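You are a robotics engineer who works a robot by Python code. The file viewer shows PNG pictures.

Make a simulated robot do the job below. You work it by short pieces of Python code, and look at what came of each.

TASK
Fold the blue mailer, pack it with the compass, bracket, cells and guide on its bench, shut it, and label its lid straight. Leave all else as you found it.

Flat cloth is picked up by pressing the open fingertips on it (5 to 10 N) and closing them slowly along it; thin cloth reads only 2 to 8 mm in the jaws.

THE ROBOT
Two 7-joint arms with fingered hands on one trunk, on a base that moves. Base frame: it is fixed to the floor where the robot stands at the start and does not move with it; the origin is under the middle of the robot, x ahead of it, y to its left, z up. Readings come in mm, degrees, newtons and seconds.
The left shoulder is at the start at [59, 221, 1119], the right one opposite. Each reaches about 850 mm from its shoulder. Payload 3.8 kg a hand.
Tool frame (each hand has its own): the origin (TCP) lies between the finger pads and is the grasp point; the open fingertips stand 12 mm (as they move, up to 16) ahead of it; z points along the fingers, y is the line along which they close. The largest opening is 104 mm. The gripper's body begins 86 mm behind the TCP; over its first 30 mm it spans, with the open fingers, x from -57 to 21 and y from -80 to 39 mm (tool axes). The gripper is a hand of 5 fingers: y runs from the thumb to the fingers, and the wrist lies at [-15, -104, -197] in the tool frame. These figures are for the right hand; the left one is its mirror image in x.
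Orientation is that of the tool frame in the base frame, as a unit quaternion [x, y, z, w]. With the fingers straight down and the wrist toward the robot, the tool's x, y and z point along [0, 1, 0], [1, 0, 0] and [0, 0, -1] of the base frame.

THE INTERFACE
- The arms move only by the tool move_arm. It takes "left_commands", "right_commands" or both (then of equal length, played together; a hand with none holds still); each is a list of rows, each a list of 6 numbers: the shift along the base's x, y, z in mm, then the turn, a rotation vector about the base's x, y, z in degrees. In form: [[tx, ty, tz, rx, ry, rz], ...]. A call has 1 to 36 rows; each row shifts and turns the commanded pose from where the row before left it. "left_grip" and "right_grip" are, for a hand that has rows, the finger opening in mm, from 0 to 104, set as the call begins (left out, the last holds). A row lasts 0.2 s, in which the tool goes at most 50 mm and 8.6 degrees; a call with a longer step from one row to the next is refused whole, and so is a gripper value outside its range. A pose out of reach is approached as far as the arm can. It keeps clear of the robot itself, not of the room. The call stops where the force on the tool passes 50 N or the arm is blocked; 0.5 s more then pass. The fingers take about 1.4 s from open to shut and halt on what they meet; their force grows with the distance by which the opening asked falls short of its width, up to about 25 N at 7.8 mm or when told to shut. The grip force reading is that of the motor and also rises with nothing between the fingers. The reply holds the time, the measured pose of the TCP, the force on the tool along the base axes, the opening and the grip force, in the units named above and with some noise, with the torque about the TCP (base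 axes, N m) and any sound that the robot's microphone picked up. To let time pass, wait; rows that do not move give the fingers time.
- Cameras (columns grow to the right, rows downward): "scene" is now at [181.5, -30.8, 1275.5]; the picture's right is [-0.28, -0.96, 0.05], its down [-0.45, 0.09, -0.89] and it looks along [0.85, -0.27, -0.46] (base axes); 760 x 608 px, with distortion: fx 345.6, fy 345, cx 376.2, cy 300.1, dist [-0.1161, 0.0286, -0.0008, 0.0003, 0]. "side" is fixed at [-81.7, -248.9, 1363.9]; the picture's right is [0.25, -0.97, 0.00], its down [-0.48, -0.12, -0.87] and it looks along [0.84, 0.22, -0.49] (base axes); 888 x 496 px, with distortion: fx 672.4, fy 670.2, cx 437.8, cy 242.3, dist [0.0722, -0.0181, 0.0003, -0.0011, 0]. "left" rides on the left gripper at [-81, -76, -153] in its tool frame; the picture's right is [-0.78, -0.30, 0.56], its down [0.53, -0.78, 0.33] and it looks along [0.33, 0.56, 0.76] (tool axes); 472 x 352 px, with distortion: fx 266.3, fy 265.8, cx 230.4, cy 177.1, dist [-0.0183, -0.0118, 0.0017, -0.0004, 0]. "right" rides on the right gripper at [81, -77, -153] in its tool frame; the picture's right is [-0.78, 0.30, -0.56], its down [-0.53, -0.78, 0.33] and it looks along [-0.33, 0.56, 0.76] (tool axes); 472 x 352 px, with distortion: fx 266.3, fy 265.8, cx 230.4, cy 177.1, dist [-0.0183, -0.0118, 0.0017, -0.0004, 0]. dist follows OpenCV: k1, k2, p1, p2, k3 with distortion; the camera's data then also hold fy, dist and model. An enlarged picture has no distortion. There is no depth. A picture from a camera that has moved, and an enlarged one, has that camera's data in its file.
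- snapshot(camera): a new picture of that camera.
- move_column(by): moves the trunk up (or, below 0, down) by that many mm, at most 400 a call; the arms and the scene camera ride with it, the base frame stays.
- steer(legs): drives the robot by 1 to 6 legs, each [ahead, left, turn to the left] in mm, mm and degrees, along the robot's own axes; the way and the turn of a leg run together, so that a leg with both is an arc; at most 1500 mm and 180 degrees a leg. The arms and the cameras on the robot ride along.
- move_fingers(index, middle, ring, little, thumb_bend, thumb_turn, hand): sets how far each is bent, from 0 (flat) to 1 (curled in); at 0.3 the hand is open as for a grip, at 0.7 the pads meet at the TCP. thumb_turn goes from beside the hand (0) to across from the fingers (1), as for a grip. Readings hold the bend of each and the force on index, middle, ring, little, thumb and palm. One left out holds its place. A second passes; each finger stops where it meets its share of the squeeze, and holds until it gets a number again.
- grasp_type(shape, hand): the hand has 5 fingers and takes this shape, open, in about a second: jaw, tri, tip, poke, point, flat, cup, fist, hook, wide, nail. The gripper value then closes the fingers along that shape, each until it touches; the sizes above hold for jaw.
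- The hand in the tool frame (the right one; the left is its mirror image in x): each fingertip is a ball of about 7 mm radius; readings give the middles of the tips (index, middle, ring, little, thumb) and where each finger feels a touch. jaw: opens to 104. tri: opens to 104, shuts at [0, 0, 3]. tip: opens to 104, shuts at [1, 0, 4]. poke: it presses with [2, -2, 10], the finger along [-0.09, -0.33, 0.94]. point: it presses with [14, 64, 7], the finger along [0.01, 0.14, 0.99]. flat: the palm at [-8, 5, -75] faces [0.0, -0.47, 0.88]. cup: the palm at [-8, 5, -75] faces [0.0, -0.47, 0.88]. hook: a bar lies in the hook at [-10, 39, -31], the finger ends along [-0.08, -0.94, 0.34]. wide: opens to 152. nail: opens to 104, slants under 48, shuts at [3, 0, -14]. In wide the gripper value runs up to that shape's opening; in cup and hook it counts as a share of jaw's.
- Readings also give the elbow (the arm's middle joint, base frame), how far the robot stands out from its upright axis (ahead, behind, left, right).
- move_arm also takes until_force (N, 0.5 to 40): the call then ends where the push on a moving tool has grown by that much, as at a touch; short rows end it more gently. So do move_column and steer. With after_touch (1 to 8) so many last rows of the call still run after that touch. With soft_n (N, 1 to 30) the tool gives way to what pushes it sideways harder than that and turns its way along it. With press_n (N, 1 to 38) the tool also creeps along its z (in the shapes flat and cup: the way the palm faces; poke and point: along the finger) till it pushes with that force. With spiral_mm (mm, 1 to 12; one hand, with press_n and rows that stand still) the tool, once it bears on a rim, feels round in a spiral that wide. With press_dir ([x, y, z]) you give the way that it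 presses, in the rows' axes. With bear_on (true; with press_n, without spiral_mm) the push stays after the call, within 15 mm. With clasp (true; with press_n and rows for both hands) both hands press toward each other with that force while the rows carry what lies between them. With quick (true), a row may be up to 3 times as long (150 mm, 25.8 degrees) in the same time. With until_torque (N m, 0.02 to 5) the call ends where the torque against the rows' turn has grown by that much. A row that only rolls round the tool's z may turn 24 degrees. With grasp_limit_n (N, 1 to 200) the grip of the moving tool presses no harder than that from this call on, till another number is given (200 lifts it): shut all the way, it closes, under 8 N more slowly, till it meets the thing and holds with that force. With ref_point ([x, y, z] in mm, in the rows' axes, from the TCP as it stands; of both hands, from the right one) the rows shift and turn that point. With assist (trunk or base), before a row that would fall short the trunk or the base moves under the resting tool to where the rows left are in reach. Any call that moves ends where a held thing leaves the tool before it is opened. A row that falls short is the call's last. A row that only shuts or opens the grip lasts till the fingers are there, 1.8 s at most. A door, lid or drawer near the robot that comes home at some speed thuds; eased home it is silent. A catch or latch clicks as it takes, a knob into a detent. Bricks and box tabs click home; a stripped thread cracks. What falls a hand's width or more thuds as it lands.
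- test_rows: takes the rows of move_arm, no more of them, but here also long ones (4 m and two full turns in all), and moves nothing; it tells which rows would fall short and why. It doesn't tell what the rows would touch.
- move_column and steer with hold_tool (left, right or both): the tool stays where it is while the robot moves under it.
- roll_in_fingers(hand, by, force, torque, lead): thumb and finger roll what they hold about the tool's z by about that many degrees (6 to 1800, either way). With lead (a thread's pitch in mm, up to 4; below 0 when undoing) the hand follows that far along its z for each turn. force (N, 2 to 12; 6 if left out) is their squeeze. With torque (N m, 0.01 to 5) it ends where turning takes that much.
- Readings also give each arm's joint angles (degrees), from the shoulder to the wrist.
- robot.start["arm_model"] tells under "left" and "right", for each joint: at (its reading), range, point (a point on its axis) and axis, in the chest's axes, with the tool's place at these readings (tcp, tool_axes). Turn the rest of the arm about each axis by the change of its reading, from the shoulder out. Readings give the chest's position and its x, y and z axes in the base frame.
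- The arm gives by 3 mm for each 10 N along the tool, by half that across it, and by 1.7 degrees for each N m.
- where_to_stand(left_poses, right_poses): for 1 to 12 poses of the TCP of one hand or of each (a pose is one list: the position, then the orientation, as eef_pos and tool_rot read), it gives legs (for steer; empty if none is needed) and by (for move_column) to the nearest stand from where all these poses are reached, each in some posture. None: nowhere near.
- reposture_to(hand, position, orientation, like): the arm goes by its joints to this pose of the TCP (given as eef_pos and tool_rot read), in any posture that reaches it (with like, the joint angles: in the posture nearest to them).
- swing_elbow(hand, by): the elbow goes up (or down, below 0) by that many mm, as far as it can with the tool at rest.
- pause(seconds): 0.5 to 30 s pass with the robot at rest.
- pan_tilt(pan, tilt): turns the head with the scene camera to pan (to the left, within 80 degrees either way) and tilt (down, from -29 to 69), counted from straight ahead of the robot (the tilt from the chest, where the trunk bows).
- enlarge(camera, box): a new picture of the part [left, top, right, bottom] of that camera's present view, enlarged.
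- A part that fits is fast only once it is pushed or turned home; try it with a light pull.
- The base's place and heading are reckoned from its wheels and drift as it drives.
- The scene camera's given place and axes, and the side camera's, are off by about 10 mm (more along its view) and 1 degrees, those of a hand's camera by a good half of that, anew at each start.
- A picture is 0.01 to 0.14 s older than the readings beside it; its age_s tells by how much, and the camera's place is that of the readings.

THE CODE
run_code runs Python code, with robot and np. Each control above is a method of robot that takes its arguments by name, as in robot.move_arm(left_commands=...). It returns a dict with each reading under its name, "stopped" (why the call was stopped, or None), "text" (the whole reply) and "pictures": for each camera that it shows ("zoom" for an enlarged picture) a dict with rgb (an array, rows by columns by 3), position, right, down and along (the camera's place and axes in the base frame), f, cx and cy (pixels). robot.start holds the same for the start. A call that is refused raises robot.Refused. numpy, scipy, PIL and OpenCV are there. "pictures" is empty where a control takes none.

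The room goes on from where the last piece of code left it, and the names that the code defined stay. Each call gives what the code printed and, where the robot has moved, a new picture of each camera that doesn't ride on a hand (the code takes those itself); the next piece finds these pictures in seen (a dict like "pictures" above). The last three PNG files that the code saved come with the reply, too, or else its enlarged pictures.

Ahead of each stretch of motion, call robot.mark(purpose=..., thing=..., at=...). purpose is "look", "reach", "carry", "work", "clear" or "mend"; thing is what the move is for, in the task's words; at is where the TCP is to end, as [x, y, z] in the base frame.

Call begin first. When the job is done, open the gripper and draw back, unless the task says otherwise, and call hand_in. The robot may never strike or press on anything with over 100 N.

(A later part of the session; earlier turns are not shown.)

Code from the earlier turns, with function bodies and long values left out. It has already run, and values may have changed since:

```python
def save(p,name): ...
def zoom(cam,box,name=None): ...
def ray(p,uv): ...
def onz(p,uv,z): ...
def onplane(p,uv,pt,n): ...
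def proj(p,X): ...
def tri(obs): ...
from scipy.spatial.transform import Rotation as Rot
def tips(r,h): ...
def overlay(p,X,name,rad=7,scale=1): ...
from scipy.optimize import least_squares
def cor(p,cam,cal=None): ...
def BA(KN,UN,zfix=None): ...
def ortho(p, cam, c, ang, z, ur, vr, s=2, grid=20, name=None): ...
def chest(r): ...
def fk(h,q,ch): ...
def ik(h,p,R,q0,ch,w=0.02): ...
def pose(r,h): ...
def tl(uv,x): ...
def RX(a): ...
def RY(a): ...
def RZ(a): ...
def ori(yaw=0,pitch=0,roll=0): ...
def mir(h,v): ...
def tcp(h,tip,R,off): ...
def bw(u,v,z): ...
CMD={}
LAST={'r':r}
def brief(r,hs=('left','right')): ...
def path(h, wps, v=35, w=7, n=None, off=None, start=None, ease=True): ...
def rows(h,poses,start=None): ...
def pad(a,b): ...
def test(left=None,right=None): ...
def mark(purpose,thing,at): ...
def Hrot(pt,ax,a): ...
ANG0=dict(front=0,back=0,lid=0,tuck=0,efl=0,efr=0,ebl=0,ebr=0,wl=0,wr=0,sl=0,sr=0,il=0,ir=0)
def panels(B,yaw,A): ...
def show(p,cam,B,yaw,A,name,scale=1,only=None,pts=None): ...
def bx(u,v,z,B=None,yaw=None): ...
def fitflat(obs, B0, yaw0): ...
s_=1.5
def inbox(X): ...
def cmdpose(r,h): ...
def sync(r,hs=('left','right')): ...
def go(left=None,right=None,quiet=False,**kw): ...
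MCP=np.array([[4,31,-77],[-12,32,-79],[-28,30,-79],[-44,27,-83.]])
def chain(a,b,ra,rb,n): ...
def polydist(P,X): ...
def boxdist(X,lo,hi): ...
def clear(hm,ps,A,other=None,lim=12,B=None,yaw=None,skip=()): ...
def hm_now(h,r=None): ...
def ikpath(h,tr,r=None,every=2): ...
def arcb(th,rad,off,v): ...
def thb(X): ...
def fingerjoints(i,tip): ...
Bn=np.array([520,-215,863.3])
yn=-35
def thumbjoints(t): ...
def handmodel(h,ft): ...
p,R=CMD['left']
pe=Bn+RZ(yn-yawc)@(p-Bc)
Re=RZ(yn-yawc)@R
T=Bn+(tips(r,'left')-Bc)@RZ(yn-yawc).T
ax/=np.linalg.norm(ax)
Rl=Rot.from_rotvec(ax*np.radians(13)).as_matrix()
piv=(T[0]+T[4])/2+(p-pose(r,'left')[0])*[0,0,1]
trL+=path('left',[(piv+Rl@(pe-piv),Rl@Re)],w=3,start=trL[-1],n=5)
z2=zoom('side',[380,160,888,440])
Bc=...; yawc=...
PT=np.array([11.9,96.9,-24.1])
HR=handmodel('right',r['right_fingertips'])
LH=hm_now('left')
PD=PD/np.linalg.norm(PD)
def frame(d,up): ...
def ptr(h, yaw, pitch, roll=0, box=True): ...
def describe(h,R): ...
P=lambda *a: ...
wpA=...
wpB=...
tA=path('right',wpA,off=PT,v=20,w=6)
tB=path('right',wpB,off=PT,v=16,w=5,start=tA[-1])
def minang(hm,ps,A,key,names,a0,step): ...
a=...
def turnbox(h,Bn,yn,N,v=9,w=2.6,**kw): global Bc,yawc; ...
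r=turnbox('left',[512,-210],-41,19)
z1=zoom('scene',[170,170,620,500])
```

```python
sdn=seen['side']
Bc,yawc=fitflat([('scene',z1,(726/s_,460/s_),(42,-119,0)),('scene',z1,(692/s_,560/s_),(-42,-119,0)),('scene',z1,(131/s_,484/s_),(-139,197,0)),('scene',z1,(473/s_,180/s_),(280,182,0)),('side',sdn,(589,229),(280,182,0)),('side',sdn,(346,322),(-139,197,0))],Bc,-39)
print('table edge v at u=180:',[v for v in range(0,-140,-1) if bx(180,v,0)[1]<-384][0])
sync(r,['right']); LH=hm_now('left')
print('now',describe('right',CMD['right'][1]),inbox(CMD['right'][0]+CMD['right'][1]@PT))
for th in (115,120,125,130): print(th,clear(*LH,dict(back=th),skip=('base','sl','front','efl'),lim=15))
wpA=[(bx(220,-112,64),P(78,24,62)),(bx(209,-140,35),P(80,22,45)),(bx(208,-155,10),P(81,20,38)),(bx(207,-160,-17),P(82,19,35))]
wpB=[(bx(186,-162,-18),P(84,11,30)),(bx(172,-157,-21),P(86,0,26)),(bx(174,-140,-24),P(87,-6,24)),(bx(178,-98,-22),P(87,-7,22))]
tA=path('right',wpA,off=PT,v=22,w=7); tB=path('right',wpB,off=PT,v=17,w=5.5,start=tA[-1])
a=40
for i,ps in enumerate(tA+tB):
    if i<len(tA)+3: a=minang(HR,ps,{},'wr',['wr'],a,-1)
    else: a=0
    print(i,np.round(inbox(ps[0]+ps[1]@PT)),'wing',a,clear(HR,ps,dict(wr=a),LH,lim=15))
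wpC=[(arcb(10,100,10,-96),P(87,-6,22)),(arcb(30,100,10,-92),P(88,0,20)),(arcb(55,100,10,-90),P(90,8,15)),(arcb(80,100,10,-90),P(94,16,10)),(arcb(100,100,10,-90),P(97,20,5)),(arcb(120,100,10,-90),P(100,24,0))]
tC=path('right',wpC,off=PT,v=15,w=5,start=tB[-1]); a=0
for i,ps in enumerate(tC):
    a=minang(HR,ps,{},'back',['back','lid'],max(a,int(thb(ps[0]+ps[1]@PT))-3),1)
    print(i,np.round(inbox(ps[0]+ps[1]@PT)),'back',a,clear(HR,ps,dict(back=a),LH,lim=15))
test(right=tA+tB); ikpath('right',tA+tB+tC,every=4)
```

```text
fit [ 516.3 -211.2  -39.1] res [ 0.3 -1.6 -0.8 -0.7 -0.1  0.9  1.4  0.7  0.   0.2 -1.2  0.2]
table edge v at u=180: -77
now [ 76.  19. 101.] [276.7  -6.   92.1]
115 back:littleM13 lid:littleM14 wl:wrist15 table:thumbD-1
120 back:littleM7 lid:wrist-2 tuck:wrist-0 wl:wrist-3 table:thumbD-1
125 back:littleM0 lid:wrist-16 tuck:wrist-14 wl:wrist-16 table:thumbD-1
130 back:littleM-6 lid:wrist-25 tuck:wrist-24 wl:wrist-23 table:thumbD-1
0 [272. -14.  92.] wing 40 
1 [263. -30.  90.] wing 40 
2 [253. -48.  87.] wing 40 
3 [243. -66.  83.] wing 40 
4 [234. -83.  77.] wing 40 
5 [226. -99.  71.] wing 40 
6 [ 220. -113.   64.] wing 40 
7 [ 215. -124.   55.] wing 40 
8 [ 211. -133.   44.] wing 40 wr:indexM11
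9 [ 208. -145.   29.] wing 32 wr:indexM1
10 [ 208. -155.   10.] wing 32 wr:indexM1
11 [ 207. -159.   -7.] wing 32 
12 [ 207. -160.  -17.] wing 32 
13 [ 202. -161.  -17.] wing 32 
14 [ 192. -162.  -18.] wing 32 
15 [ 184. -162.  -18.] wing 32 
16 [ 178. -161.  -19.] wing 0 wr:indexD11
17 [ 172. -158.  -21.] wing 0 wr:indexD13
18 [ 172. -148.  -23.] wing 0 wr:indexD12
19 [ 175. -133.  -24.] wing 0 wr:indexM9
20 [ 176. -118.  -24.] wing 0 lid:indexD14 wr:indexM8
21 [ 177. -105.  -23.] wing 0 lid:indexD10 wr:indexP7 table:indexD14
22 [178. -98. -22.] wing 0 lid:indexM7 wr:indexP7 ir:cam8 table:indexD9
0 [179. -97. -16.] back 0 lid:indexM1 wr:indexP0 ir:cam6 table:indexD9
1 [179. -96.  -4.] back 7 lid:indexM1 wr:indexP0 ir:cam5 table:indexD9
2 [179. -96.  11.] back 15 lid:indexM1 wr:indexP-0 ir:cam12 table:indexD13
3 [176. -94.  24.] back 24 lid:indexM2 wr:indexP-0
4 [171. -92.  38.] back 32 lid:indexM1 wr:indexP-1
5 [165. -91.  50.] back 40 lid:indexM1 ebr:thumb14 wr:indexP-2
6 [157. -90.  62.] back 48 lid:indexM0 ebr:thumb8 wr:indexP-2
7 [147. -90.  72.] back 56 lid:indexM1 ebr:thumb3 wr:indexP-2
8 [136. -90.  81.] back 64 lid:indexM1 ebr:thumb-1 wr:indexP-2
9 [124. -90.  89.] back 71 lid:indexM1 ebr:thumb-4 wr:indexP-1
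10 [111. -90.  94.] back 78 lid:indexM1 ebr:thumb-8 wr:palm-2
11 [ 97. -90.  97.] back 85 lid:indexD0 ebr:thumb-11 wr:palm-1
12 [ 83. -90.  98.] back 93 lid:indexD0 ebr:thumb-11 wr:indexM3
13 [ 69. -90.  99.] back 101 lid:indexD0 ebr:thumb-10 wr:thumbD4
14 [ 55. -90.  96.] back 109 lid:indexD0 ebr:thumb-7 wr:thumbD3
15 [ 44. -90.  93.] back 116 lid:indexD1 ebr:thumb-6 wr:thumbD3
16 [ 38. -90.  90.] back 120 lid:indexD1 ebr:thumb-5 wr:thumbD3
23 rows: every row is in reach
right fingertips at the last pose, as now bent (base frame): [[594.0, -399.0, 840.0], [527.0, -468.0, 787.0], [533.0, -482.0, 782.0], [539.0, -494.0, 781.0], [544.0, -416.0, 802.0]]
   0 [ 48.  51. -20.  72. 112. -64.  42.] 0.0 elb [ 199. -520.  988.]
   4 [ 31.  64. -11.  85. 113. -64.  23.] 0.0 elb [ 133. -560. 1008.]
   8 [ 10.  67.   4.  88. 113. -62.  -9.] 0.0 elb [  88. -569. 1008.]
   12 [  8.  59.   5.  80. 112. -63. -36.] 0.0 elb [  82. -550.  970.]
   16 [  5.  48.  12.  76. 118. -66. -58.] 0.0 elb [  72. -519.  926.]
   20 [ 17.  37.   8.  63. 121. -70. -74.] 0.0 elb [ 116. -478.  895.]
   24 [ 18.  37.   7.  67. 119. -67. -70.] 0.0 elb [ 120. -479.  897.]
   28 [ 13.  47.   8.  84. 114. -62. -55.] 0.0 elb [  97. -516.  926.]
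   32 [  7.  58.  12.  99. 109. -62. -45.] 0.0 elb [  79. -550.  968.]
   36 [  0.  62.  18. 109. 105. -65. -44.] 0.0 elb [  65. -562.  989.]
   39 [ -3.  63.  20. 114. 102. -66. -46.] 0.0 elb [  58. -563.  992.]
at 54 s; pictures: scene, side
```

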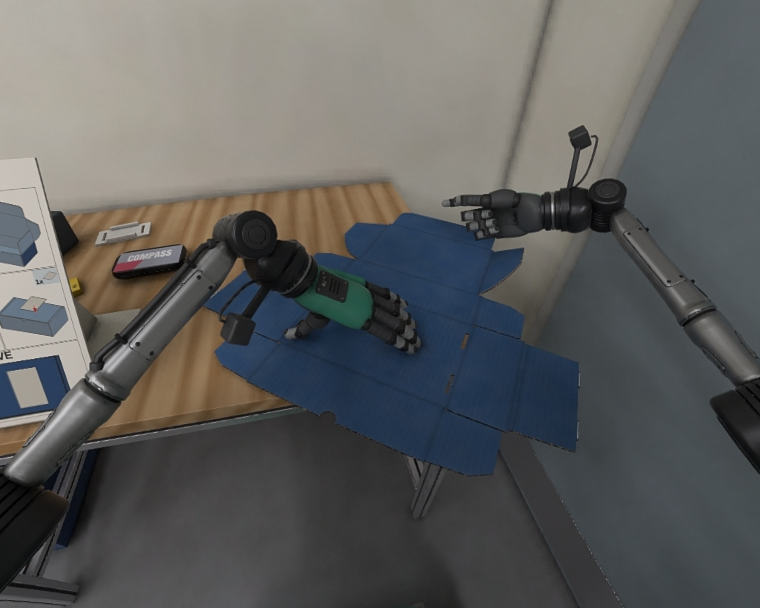

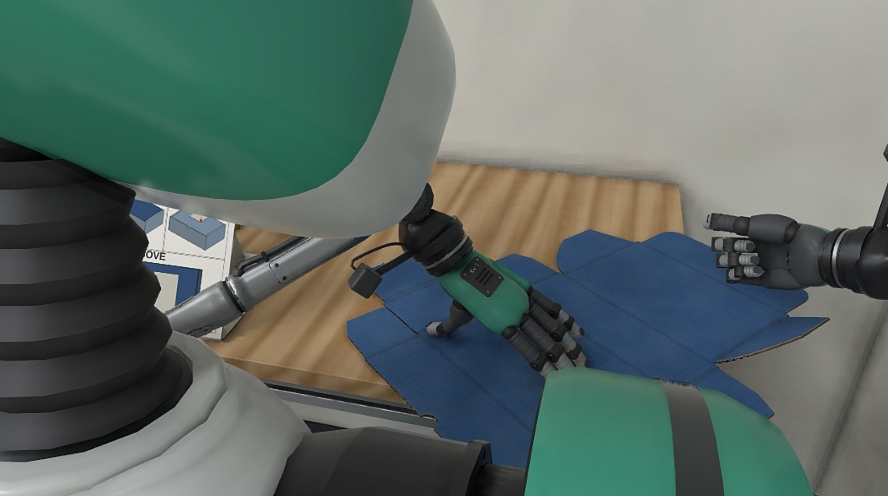

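```python
wpB=[(bx(186,-162,-18),P(84,11,32)),(bx(172,-157,-21),P(86,0,30)),(bx(174,-140,-24),P(88,-6,29)),(bx(178,-98,-22),P(89,-7,28))]
tB=path('right',wpB,off=PT,v=17,w=5.5,start=tA[-1])
print(clear(HR,tB[-1],{},LH,lim=20))
mark('mend','blue mailer',tB[-1][0])
r=go(right=tA+tB); print(inbox(tips(r,'right'))[0])
z1=zoom('scene',[380,180,680,420]); show(z1,'scene',Bc,yawc,{},'a.png',1.2,pts=tips(r,'right')[:1])
z2=zoom('side',[600,220,888,450]); show(z2,'side',Bc,yawc,{},'b.png',1.2,pts=tips(r,'right')[:1])
```

```text
back:indexM20 lid:indexM7 wr:indexP7 ir:cam13 table:indexD9
right off by [ 2.8  2.6 -2.5]
t 59.6 stopped: None
  left [518.2, -163.2, 852.5] F [-5.3, -1.1, 19.1] M [0.64, -0.07, 0.57] gap 159.7 gf 9.8 ff [3.8, 2.3, 0.1, 0.0, 13.4, 0.0] elb [301. 169. 958.]
  right [537.4, -416.1, 758.9] F [0.2, 0.2, -0.4] M [0.01, 0.01, 0.01] gap 50.9 gf 0.1 ff [0.1, 0.0, 0.1, 0.0, 0.1, 0.0] elb [ 137. -477.  900.]
  extra {'left_still pressing with': 19, 'left_touch': [[-10.7, 90.0, -13.0], [-0.1, 99.7, -9.5], None, None, [-4.6, -84.8, -13.0]], "right joints allow a turn about the tool's z of": [60.0, -30.0]}
[178.9 -95.4 -25.4]
at 60 s; pictures: scene, side, a.png, b.png
```

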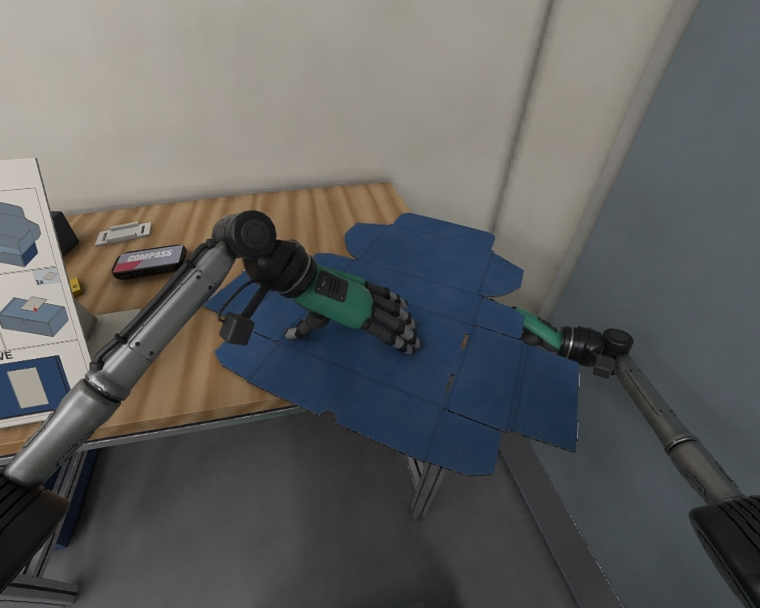

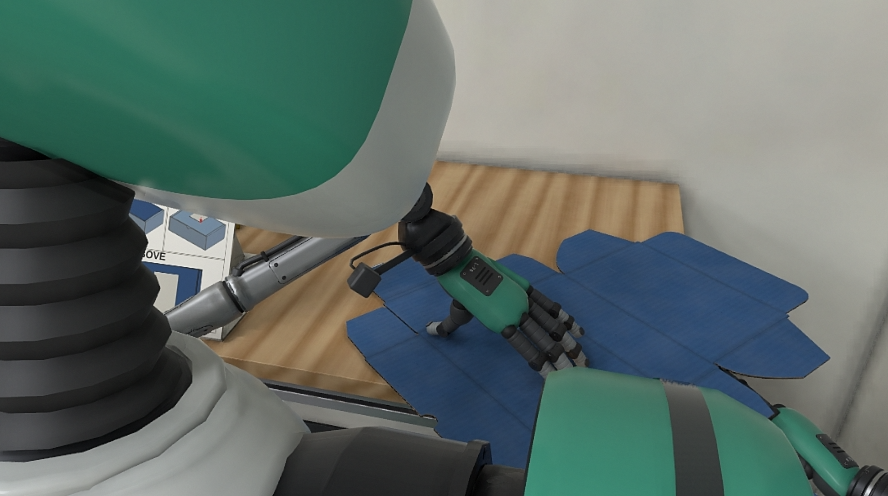

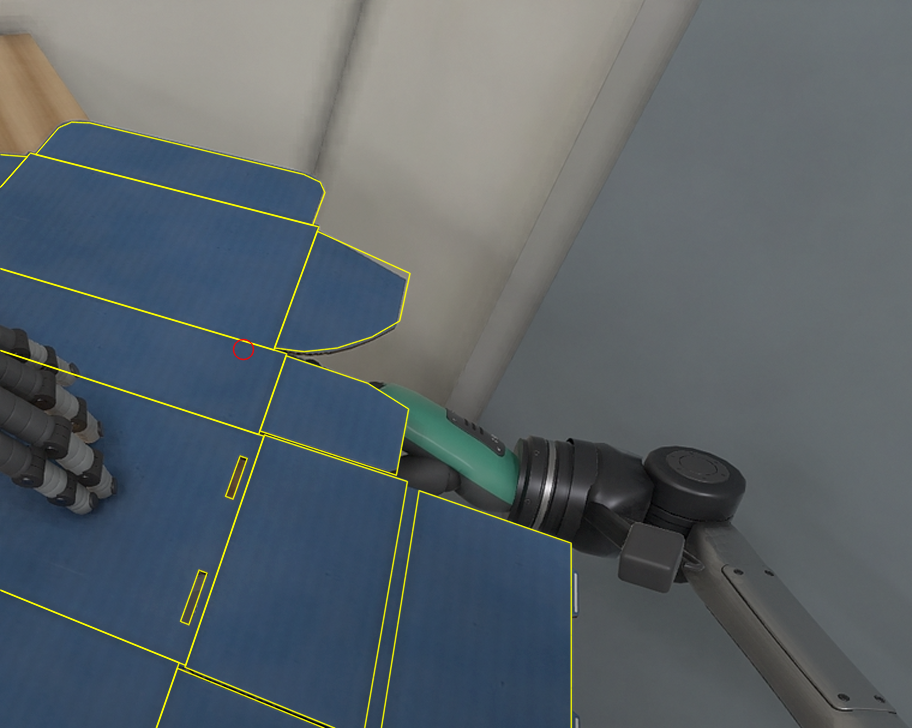

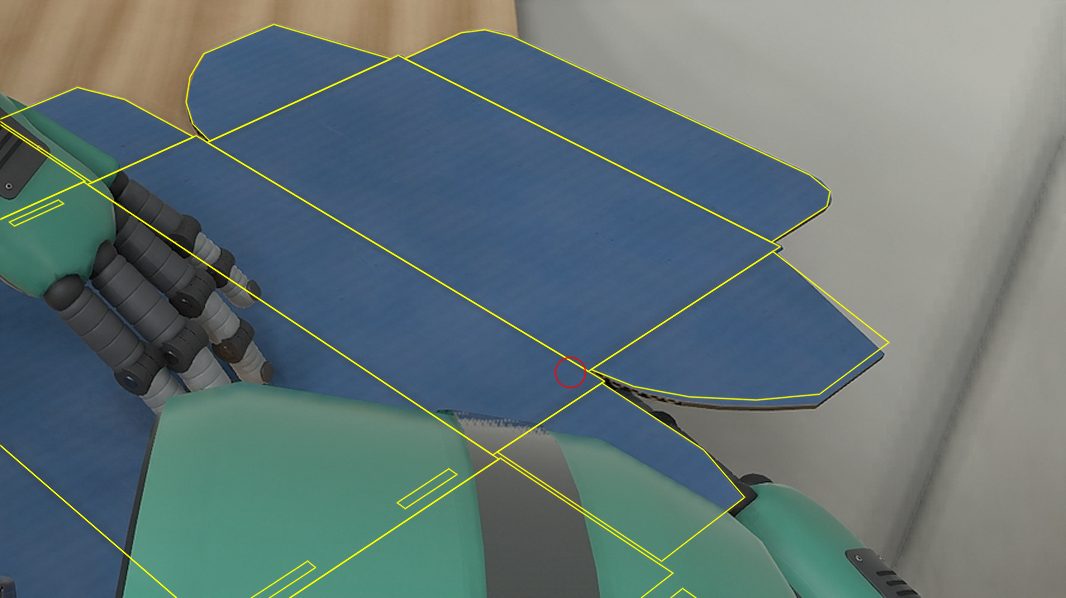

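```python
wpC=[(arcb(10,100,10,-96),P(89,-7,27)),(arcb(30,100,10,-94),P(92,-2,22)),(arcb(55,100,9,-93),P(98,7,14)),(arcb(80,100,9,-93),P(103,15,6)),(arcb(100,100,9,-93),P(105,20,0)),(arcb(117,100,9,-93),P(106,23,-3))]
tC=path('right',wpC,off=PT,v=15,w=5); a=0
for i,ps in enumerate(tC):
    a=minang(HR,ps,{},'back',['back','lid'],max(a,int(thb(ps[0]+ps[1]@PT))-3),1)
    print(i,'back',a,clear(HR,ps,dict(back=a),LH,lim=8))
test(right=tC)
mark('work','blue mailer',tC[-1][0])
r=go(right=tC+[tC[-1]]*2); print(inbox(tips(r,'right'))[0], thb(tips(r,'right')[0]))
z1=zoom('scene',[150,60,650,480]); show(z1,'scene',Bc,yawc,dict(back=117),'a.png',1.5,pts=tips(r,'right')[:1])
```

```text
0 back 0 lid:indexM3 wr:indexP3 table:indexD8
1 back 5 lid:indexM0 wr:indexM0
2 back 13 lid:indexM1 wr:indexP0
3 back 21 lid:indexM0 wr:indexP-0
4 back 29 lid:indexM0 wr:indexP-1
5 back 37 lid:indexM0 wr:indexP-1
6 back 45 lid:indexM1 wr:indexP-1
7 back 53 lid:indexM1 wr:indexP0
8 back 60 lid:indexM0 ebr:thumbD8 wr:indexP0
9 back 68 lid:indexM2 ebr:thumbD6 wr:indexM2
10 back 75 lid:indexD1 ebr:thumbD4 wr:indexM2
11 back 83 lid:indexD1 ebr:thumbD4 wr:indexM3
12 back 91 lid:indexD1 ebr:thumbD4 wr:indexM5
13 back 99 lid:indexD1 ebr:thumbD4 wr:indexM6
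14 back 107 lid:indexD1 ebr:thumb3
15 back 114 lid:indexD1 ebr:thumb2
16 back 117 lid:indexD0 ebr:thumb0
17 rows: every row is in reach
right fingertips at the last pose, as now bent (base frame): [[489.0, -311.0, 956.0], [460.0, -418.0, 961.0], [471.0, -428.0, 966.0], [480.0, -434.0, 972.0], [456.0, -366.0, 940.0]]
right off by [-1.2 -2.3  2.1]
t 63.9 stopped: None
  left [516.1, -161.3, 851.4] F [-4.3, 0.9, 18.8] M [0.73, -0.21, 0.3] gap 163.2 gf 9.7 ff [0.1, 5.0, 0.1, 0.1, 14.2, 0.0] elb [303. 170. 956.]
  right [463.8, -396.2, 908.3] F [0.5, -1.7, 1.1] M [0.14, 0.03, -0.08] gap 49.3 gf 0.4 ff [1.5, 0.0, 0.0, 0.1, 0.0, 0.0] elb [  76. -567.  998.]
  extra {'left_mean force': [-4.44, 0.31, 18.12], 'left_still pressing with': 19, 'left_touch': [None, [-2.3, 99.5, -12.2], None, None, [-2.2, -84.8, -12.8]], 'right_mean force': [1.08, -0.92, 0.82], 'right_touch': [[12.5, 94.3, -19.6], None, None, None, None], "right joints allow a turn about the tool's z of": [190.0, -140.0]}
[ 49.  -97.2  90.1] 113.4676286092746
at 64 s; pictures: scene, side, a.png
```

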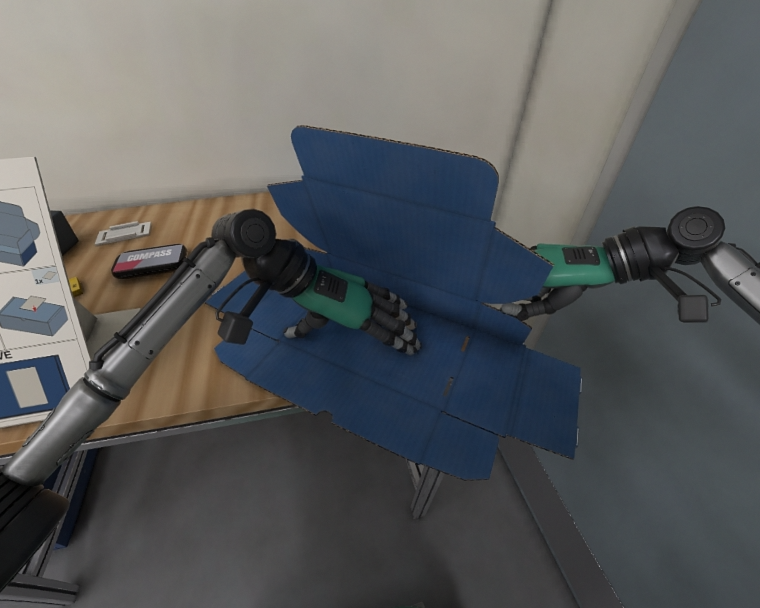

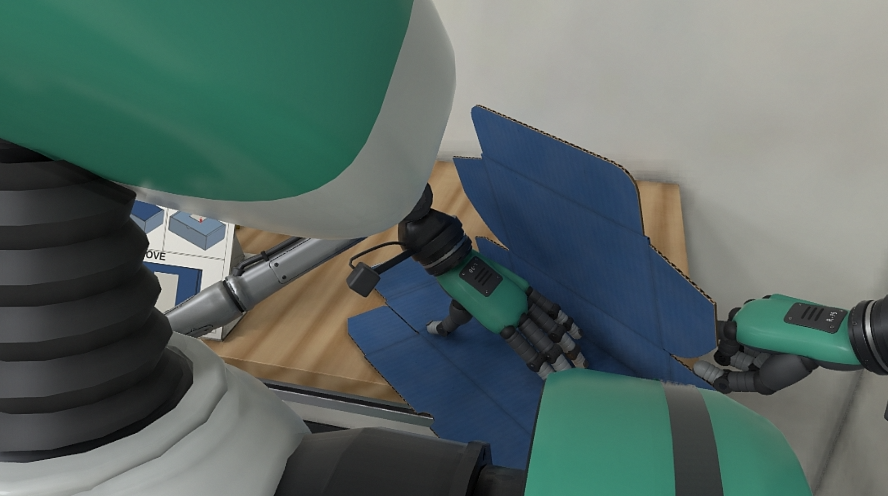

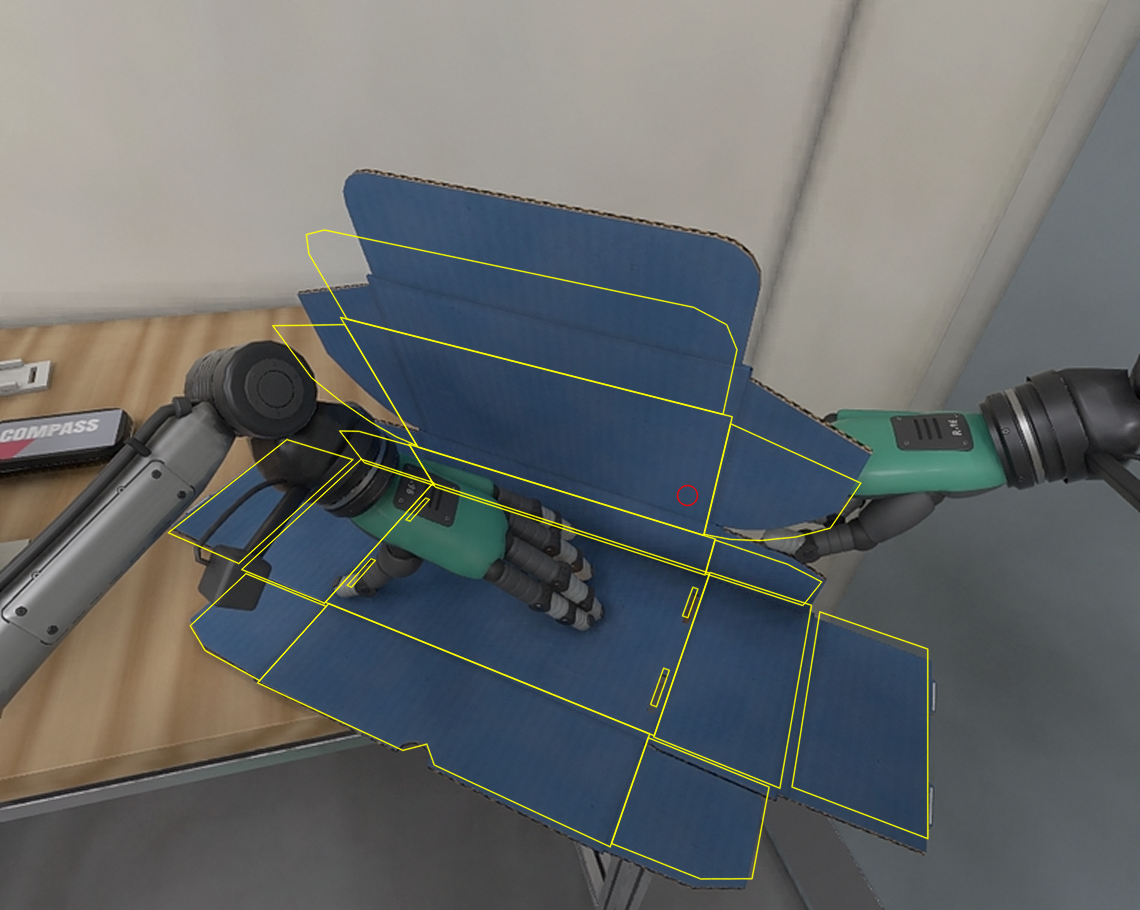

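```python
A=dict(ANG0)
def ptw(n,u,v,A_=None,B=None,yaw=None,z=0):
    T=panels(Bc if B is None else B,yawc if yaw is None else yaw,A if A_ is None else A_)[n][1]; return (T@[u,v,z,1])[:3]
def fit(obs,keys,pose_=True,commit=True):
    # obs: (cam,pic,uv,panel,u,v)
    global Bc,yawc
    def unpack(x):
        a=dict(A); a.update(dict(zip(keys,x[3:]))); return np.array([x[0],x[1],Bc[2]]),x[2],a
    x0=np.r_[Bc[:2],yawc,[A[k] for k in keys]]
    def f(x):
        B,y,a=unpack(x); PN=panels(B,y,a); res=[]
        for c,p,uv,n,u,v in obs:
            q=cor(p,c); X=(PN[n][1]@[u,v,0,1])[:3]; vv=ray(q,uv)[0]; d=X-q['position']; w=d-(d@vv)*vv
            res+=[w@q['right'],w@q['down']]
        return np.r_[res,(x[:3]-x0[:3])*(0.03 if pose_ else 100),(x[3:]-x0[3:])*0.003]
    s=least_squares(f,x0); B,y,a=unpack(s.x)
    print('fit',B,round(y,1),{k:round(a[k],1) for k in keys},'res',s.fun[:2*len(obs)])
    if commit: Bc,yawc=B,y; A.update(a)
def O(cam,p,s,l): return [(cam,p,(a/s,b/s),n,u,v) for a,b,n,u,v in l]
A['back']=107
fit(O('scene',z1,1.5,[(368,274,'lid',309.5,114.5),(752,368,'lid',309.5,-114.5),(299,292,'wl',280,182),(868,452,'wr',280,-182),(716,529,'back',156,-122.5),(690,606,'base',42,-119),(659,690,'base',-42,-119),(191,627,'efl',-139,197)])+O('side',seen['side'],1,[(482,153,'lid',309.5,114.5),(650,237,'lid',309.5,-114.5),(454,156,'wl',280,182),(716,303,'wr',280,-182)]),['back','lid','wl','wr'])
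```

```text
fit [ 514.  -210.4  863.3] -39.7 {'back': np.float64(109.9), 'lid': np.float64(-1.8), 'wl': np.float64(-2.3), 'wr': np.float64(7.1)} res [-0.6  1.7 -0.7 -0.3 -0.7 -0.4  0.4  0.4  2.2  0.7  0.1 -0.6 -0.3  0.4 -1.5 -1.4  0.3  0.5  1.8 -0.3 -0.6 -1.3 -0.1 -0.4]
at 64 s; pictures: none, as the robot has not moved
```

```python
sync(r,['right']); print(inbox(CMD['right'][0]+CMD['right'][1]@PT),describe('right',CMD['right'][1]))
LH=hm_now('left')
t1=path('right',[(arcb(121,100,9,-94),P(106,23,-3))],off=PT,n=2)
t2=path('right',[(arcb(100,100,9,-96),P(106,22,0)),(arcb(82,98,10,-112),P(105,21,0)),(bx(103,-150,72),P(104,22,0)),(bx(102,-180,45),P(104,25,0))],off=PT,v=20,w=5,start=t1[-1])
for i,ps in enumerate(t2): print(i,np.round(inbox(ps[0]+ps[1]@PT)),clear(HR,ps,dict(back=max(85,thb(ps[0]+ps[1]@PT)) if i<5 else 85),LH,lim=12))
test(right=t1+t2)
mark('work','blue mailer',t2[-1][0])
r=go(right=t1+[t1[-1]]+t2); print(inbox(tips(r,'right'))[0])
A.update(back=88,lid=0,wr=0,wl=0)
z1=zoom('scene',[150,60,650,480]); show(z1,'scene',Bc,yawc,A,'a.png',1.5,pts=tips(r,'right')[:1])
```

```text
[ 45.7 -94.2  94. ] [107.  23.  -3.]
0 [ 43. -93.  92.] lid:indexD0 ebr:thumb-0 wr:indexD9
1 [ 58. -94.  97.] lid:indexD0 ebr:thumb3 wr:indexM8
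2 [ 76. -98.  98.] lid:indexD0 ebr:thumbD7 wr:indexD4
3 [  93. -105.   97.] lid:indexD0 ebr:thumbD9 wr:indexD1
4 [ 105. -117.   92.] lid:indexD9 wr:indexD9
5 [ 105. -133.   83.] wr:indexD10
6 [ 103. -148.   73.] ebr:indexD9
7 [ 103. -163.   62.] ebr:indexD9
8 [ 102. -174.   51.] ebr:indexD10
9 [ 102. -180.   45.] ebr:indexD10
12 rows: every row is in reach
right fingertips at the last pose, as now bent (base frame): [[486.0, -419.0, 906.0], [442.0, -517.0, 916.0], [452.0, -528.0, 920.0], [462.0, -535.0, 926.0], [441.0, -465.0, 893.0]]
right off by [ 19.6 100.5  44.5]
t 64.9 stopped: stopped in row 2 (right hand): the held thing left the tool; the commanded pose is now the measured one
  left [516.2, -161.3, 851.4] F [-5.4, 1.4, 17.8] M [0.7, -0.24, 0.22] gap 162.9 gf 9.5 ff [0.1, 4.8, 0.1, 0.0, 13.8, 0.0] elb [303. 170. 956.]
  right [463.9, -396.5, 906.7] F [0.8, -1.8, -1.0] M [0.04, 0.03, -0.09] gap 52.7 gf 0.8 ff [1.3, 0.0, 0.1, 0.0, 0.0, 0.0] elb [  77. -565.  998.]
  extra {'left_still pressing with': 19, 'left_touch': [None, [-2.4, 100.2, -11.7], None, None, [-3.2, -85.2, -11.4]], 'right_touch': [[24.2, 99.2, -25.8], None, None, None, None], "right joints allow a turn about the tool's z of": [190.0, -140.0], 'stopped in row 2 (right hand)': 'the held thing left the tool; the commanded pose is now the measured one'}
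[ 38.3 -95.4  95.4]
at 65 s; pictures: scene, side, a.png
```

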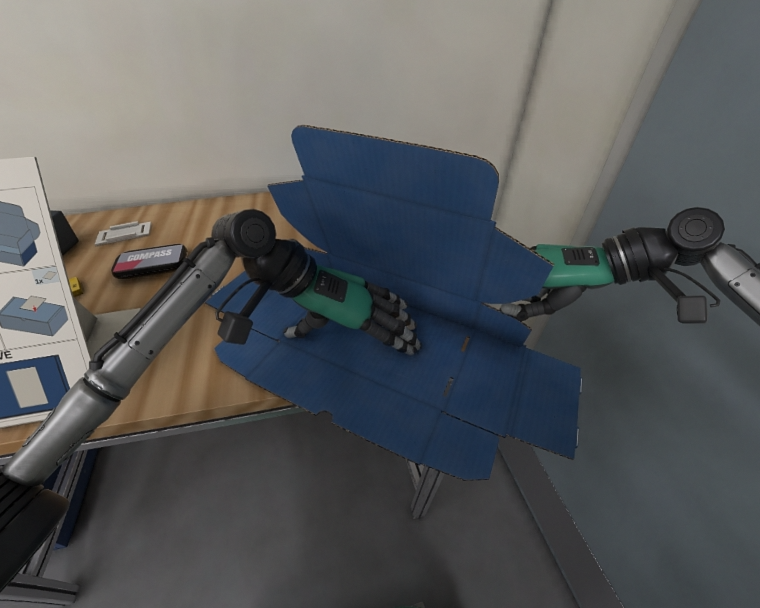

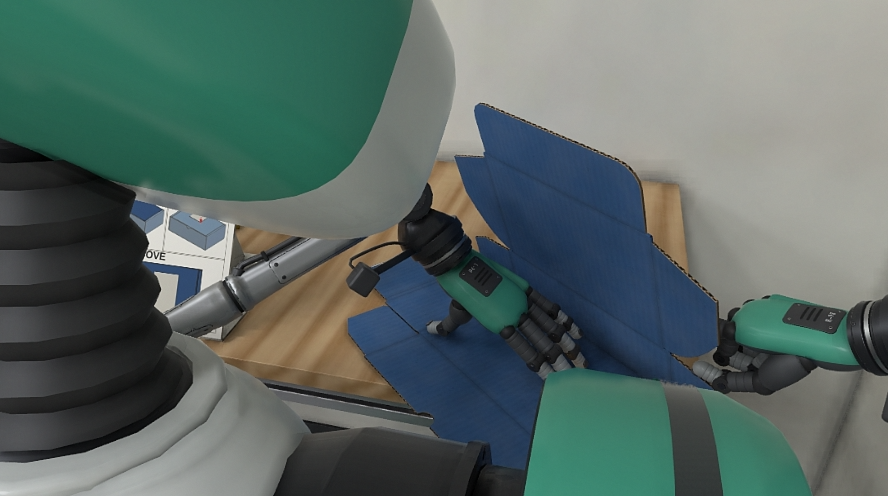

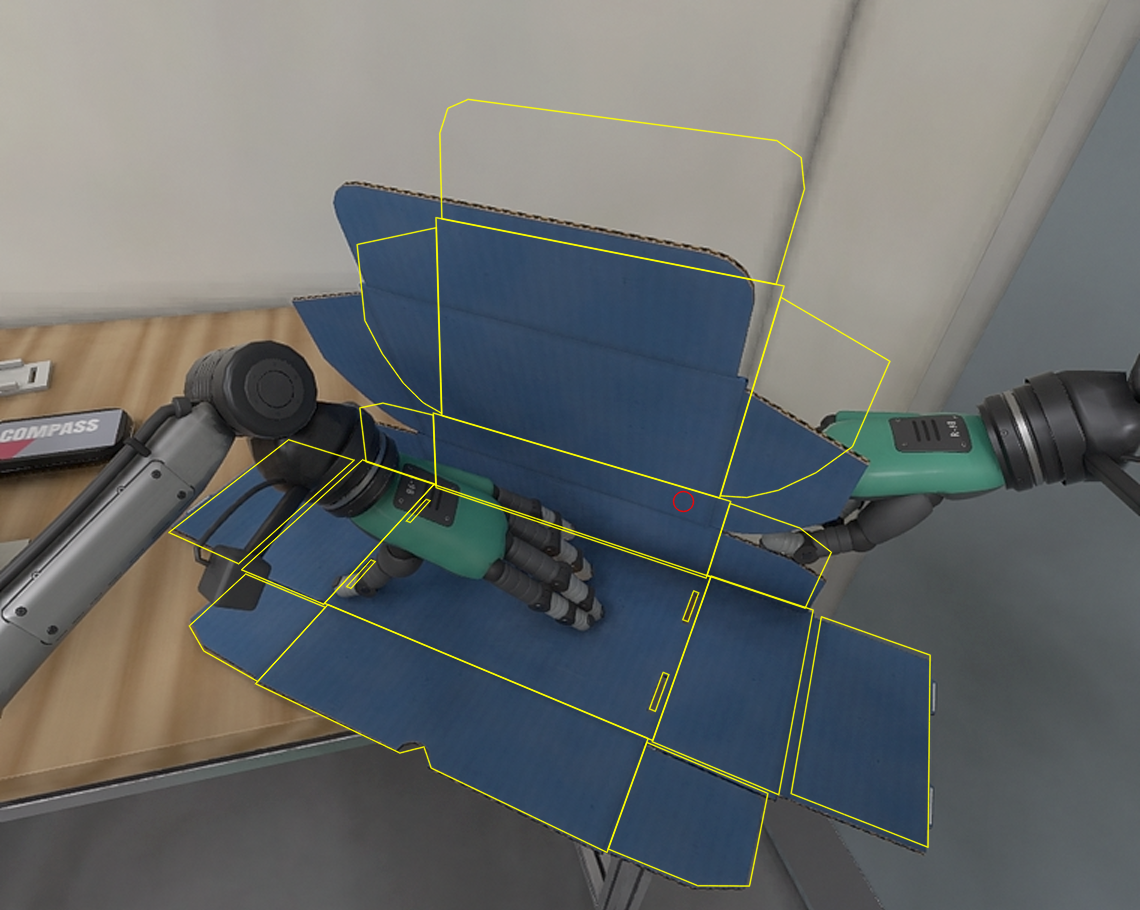

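```python
import re
def go2(left=None,right=None,quiet=False,**kw):
    # for empty hands: go on after the stop 'held thing left the tool'
    if left and right: left,right=pad(left,right)
    for k in range(4):
        r=go(left=left,right=right,quiet=True,**kw)
        if r['stopped'] and 'held thing left' in r['stopped']:
            i=int(re.search(r'row (\d+)',r['stopped']).group(1))
            h,x=('left',left) if left else ('right',right)
            j=min(range(max(0,i-4),min(len(x),i+1)),key=lambda m:np.linalg.norm(x[m][0]-CMD[h][0]))
            left=left and left[min(j+1,len(x)-1):]; right=right and right[min(j+1,len(x)-1):]
            kw={a:b for a,b in kw.items() if not a.endswith('_grip')}
            continue
        break
    if not quiet and not r['stopped']: brief(r)
    return r
print(r['right_fingertips'])
t1=path('right',[(arcb(121,100,9,-94),P(106,23,-3))],off=PT,n=2)
r=go2(right=t1+t2); print(inbox(tips(r,'right'))[0],r['right_fingertips'][0])
z1=zoom('scene',[150,60,650,480]); show(z1,'scene',Bc,yawc,A,'a.png',1.5,pts=tips(r,'right')[:1])
```

```text
[[19.9, 98.4, -27.5], [-9.9, -7.1, -56.5], [-24.8, -9.7, -62.1], [-36.8, -10.7, -67.4], [17.7, 30.7, -26.1]]
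right off by [ 0.8  3.3 -0.1]
t 69.2 stopped: None
  left [516.3, -161.2, 851.3] F [-4.7, 0.6, 17.8] M [0.78, -0.24, 0.29] gap 162.7 gf 9.6 ff [0.0, 5.0, 0.1, 0.0, 14.5, 0.1] elb [298. 169. 959.]
  right [445.1, -493.7, 862.1] F [1.6, 0.4, -0.8] M [-0.01, 0.03, -0.08] gap 51.1 gf 0.3 ff [0.9, 0.0, 0.1, 0.0, 0.0, 0.1] elb [  58. -564.  994.]
  extra {'left_still pressing with': 19, 'left_touch': [None, [-1.7, 100.2, -11.5], None, None, [-2.4, -84.9, -12.5]], 'right_touch': [[11.4, 99.1, -30.1], None, None, None, None], "right joints allow a turn about the tool's z of": [210.0, -120.0]}
[ 106.1 -177.1   44.5] [6.1, 95.7, -23.8]
at 70 s; pictures: scene, side, a.png
```

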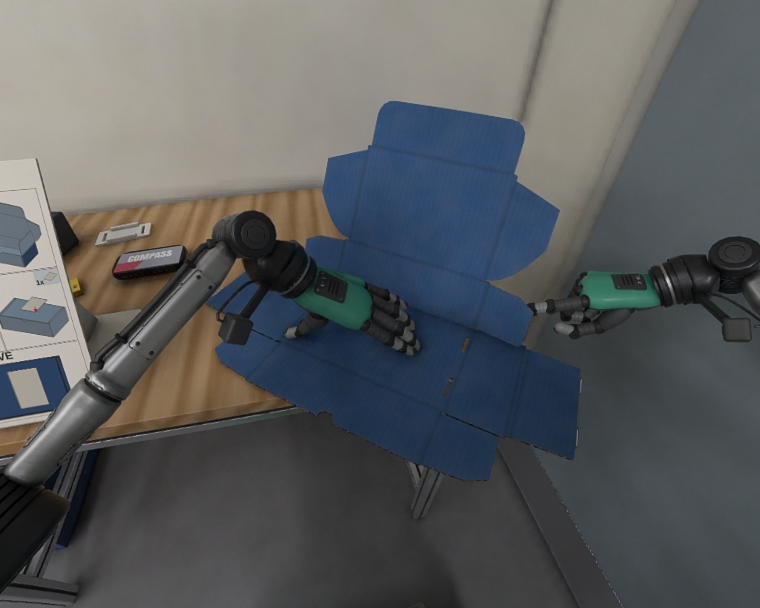

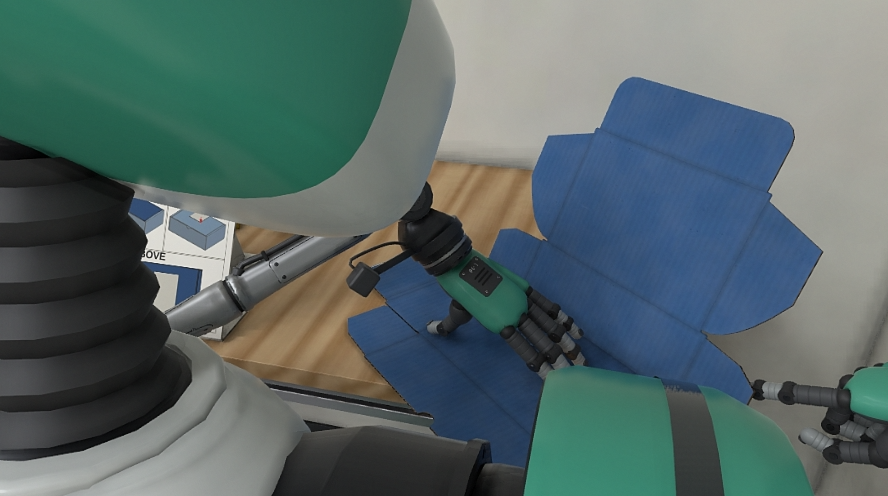

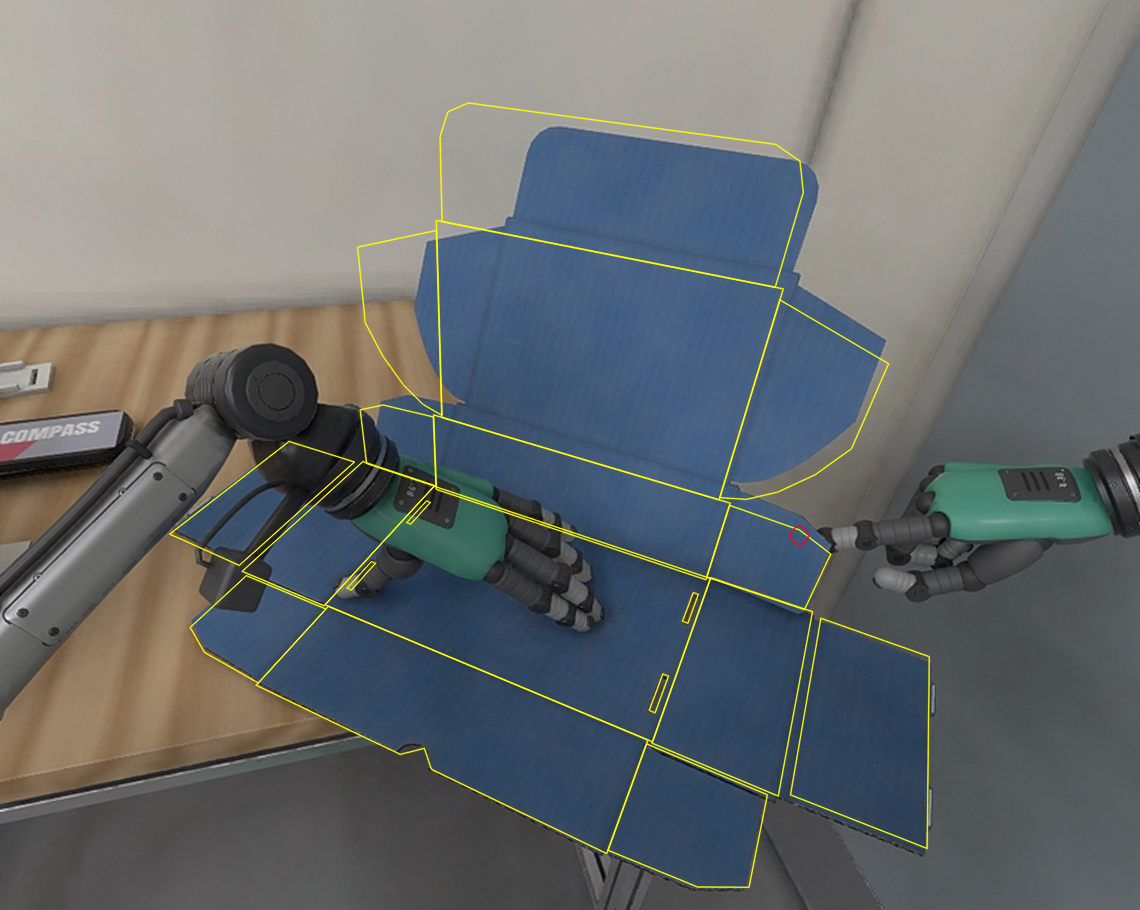

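```python
A.update(back=70)
fit(O('scene',z1,1.5,[(507,217,'lid',309.5,114.5),(799,273,'lid',309.5,-114.5),(427,242,'wl',280,182),(885,340,'wr',280,-182),(733,484,'back',156,-122.5),(690,606,'base',42,-119),(659,690,'base',-42,-119),(191,627,'efl',-139,197),(381,400,'ebl',139,197)])+O('side',seen['side'],1,[(596,128,'lid',309.5,114.5),(772,194,'lid',309.5,-114.5),(548,136,'wl',280,182),(823,252,'wr',280,-182),(501,229,'ebl',139,197),(751,383,'ebr',139,-197)]),['back','lid','wl','wr','ebl','ebr'])
```

```text
fit [ 514.6 -211.7  863.3] -40.1 {'back': np.float64(58.0), 'lid': np.float64(7.6), 'wl': np.float64(-0.2), 'wr': np.float64(5.4), 'ebl': np.float64(2.5), 'ebr': np.float64(24.8)} res [-4.1  0.2 -1.4  0.3 -3.  -0.6 -0.5 -1.   3.9  0.7  0.8  0.5 -0.1  1.   0.4 -2.1  0.   0.   1.2  2.1  0.2  1.5  2.2  0.6  0.6 -1.5  0.1 -0.4 -0.3
  0.7]
at 70 s; pictures: none, as the robot has not moved
```

```python
sync(r); A.update(back=52,lid=0,ebr=0,ebl=0,wr=0,wl=0)
tR=path('right',[(bx(124,-168,42),P(108,19,0)),(bx(135,-110,46),P(116,12,0)),(bx(135,-48,47),P(120,10,0))],off=PT,v=22,w=5)
for i,ps in enumerate(tR): print(i,np.round(inbox(ps[0]+ps[1]@PT)),clear(HR,ps,A,None,lim=12))
HL=handmodel('left',r['left_fingertips']); MID=np.array([-10,100,-15.])
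p,R=CMD['left']; m0=p+R@mir('left',MID); print(inbox(m0))
tL=path('left',[(m0+[0,0,22],R),(bx(-20,-40,36),ori(yawc-35)),(bx(-38,-25,30),ori(yawc-4))],off=MID,v=25,w=7)
for i,ps in enumerate(tL): print(i,np.round(inbox(ps[0]+ps[1]@mir('left',MID))),clear(HL,ps,A,None,lim=12))
test(left=[CMD['left']]*3+tL,right=tR); ikpath('right',tR,every=4); ikpath('left',tL,every=4)
```

```text
0 [ 108. -175.   44.] ebr:indexD-3
1 [ 121. -170.   42.] ebr:indexD-6
2 [ 131. -155.   43.] ebr:indexD3
3 [ 134. -135.   44.] back:indexD12 ebr:indexD5 wr:indexM8
4 [ 135. -115.   46.] back:indexD5 lid:indexD7 ebr:indexD6 wr:indexM4
5 [136. -95.  46.] back:indexD6 lid:indexM5 wr:indexM6
6 [136. -74.  47.] back:indexD7 lid:indexM6 wr:indexP10
7 [136. -57.  47.] back:indexD6 lid:indexM6
8 [135. -48.  47.] back:indexD6 lid:indexM5 table:thumbD12
[  7.3 -52.1   2.5]
0 [  7. -52.  13.] base:thumbD-1 front:thumbD9 efl:thumbD12 sl:thumbD1 table:thumbD2
1 [  6. -52.  29.] 
2 [  1. -50.  32.] 
3 [ -4. -48.  34.] 
4 [ -8. -46.  35.] 
5 [-13. -44.  36.] 
6 [-17. -42.  36.] 
7 [-22. -39.  36.] 
8 [-26. -36.  35.] 
9 [-30. -33.  34.] 
10 [-33. -29.  33.] 
11 [-36. -27.  31.] 
12 [-38. -25.  30.] 
16 rows: every row is in reach
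left fingertips at the last pose, as now bent (base frame): [[452.0, -216.0, 894.0], [465.0, -213.0, 889.0], [481.0, -184.0, 891.0], [485.0, -158.0, 910.0], [331.0, -85.0, 891.0]]
right fingertips at the last pose, as now bent (base frame): [[579.0, -335.0, 914.0], [580.0, -446.0, 890.0], [593.0, -455.0, 893.0], [604.0, -460.0, 898.0], [566.0, -392.0, 881.0]]
   0 [  1.  62.  19.  90. 111. -77. -72.] 0.0 elb [  66. -564.  990.]
   4 [ 37.  50.  -5.  63. 109. -90. -85.] 0.0 elb [ 173. -521.  964.]
   8 [ 52.  40. -13.  50. 104. -92. -88.] 0.0 elb [ 233. -483.  971.]
   0 [ 62.  10. -48.  80.  73. -81. -66.] 0.0 elb [299. 170. 956.]
   4 [ 57.  15. -46.  97.  67. -84. -35.] 0.0 elb [284. 197. 941.]
   8 [ 50.  19. -47. 116.  50. -87.  -0.] 0.0 elb [255. 215. 915.]
   12 [ 45.  16. -52. 125.  29. -94.  25.] 0.0 elb [238. 201. 896.]
at 70 s; pictures: scene, side
```

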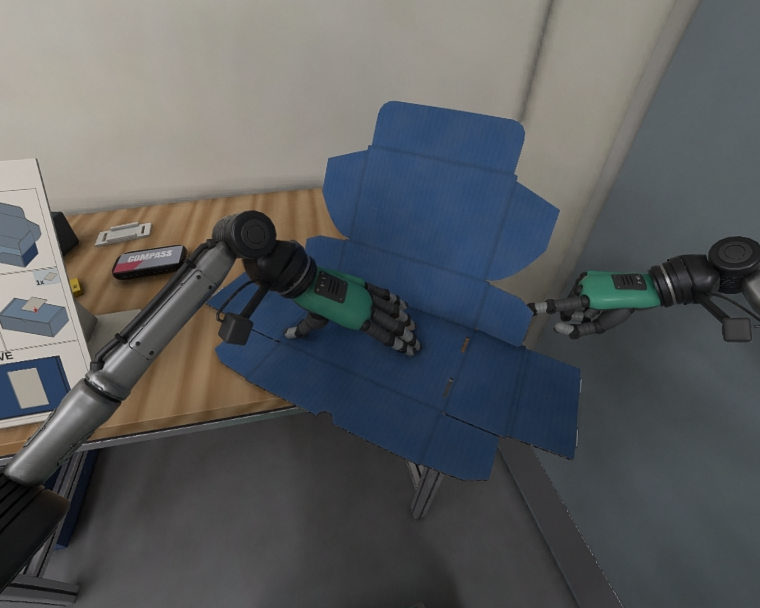

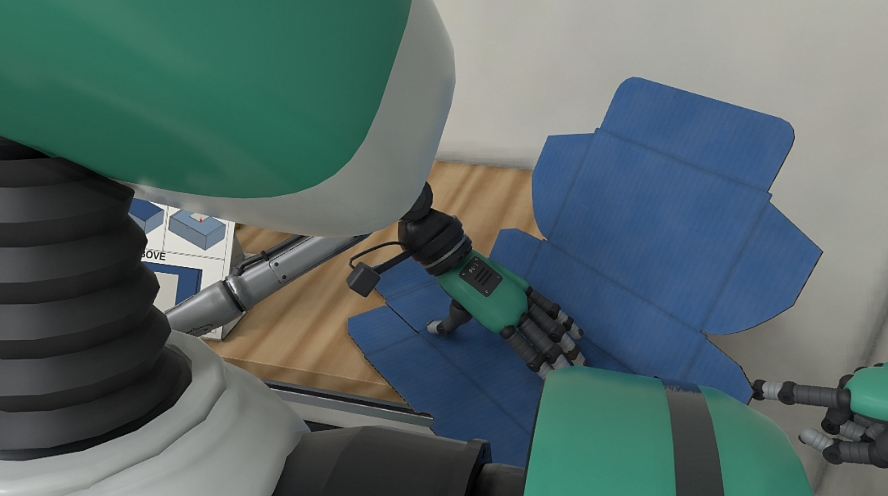

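```python
mark('reach','blue mailer',tR[-1][0])
r=go2(right=tR); print(inbox(tips(r,'right'))[0],r['right_fingertips'][0])
z1=zoom('scene',[150,60,650,480]); show(z1,'scene',Bc,yawc,A,'a.png',1.5,pts=tips(r,'right')[:1])
```

```text
t 72.1 stopped: None
  left [516.4, -161.2, 851.3] F [-4.8, 0.6, 17.8] M [0.79, -0.22, 0.24] gap 162.7 gf 9.2 ff [0.1, 4.8, 0.0, 0.0, 14.3, 0.0] elb [298. 169. 959.]
  right [579.5, -410.7, 843.8] F [-0.3, -0.4, 0.0] M [-0.02, -0.02, 0.0] gap 50.8 gf 0.0 ff [0.2, 0.1, 0.0, 0.0, 0.0, 0.0] elb [ 235. -484.  973.]
  extra {'left_still pressing with': 19, 'left_touch': [None, [-1.9, 100.0, -12.6], None, None, [-2.8, -84.9, -12.5]], "right joints allow a turn about the tool's z of": [240.0, -20.0]}
[135.9 -51.1  47.4] [12.2, 94.8, -24.7]
at 72 s; pictures: scene, side, a.png
```

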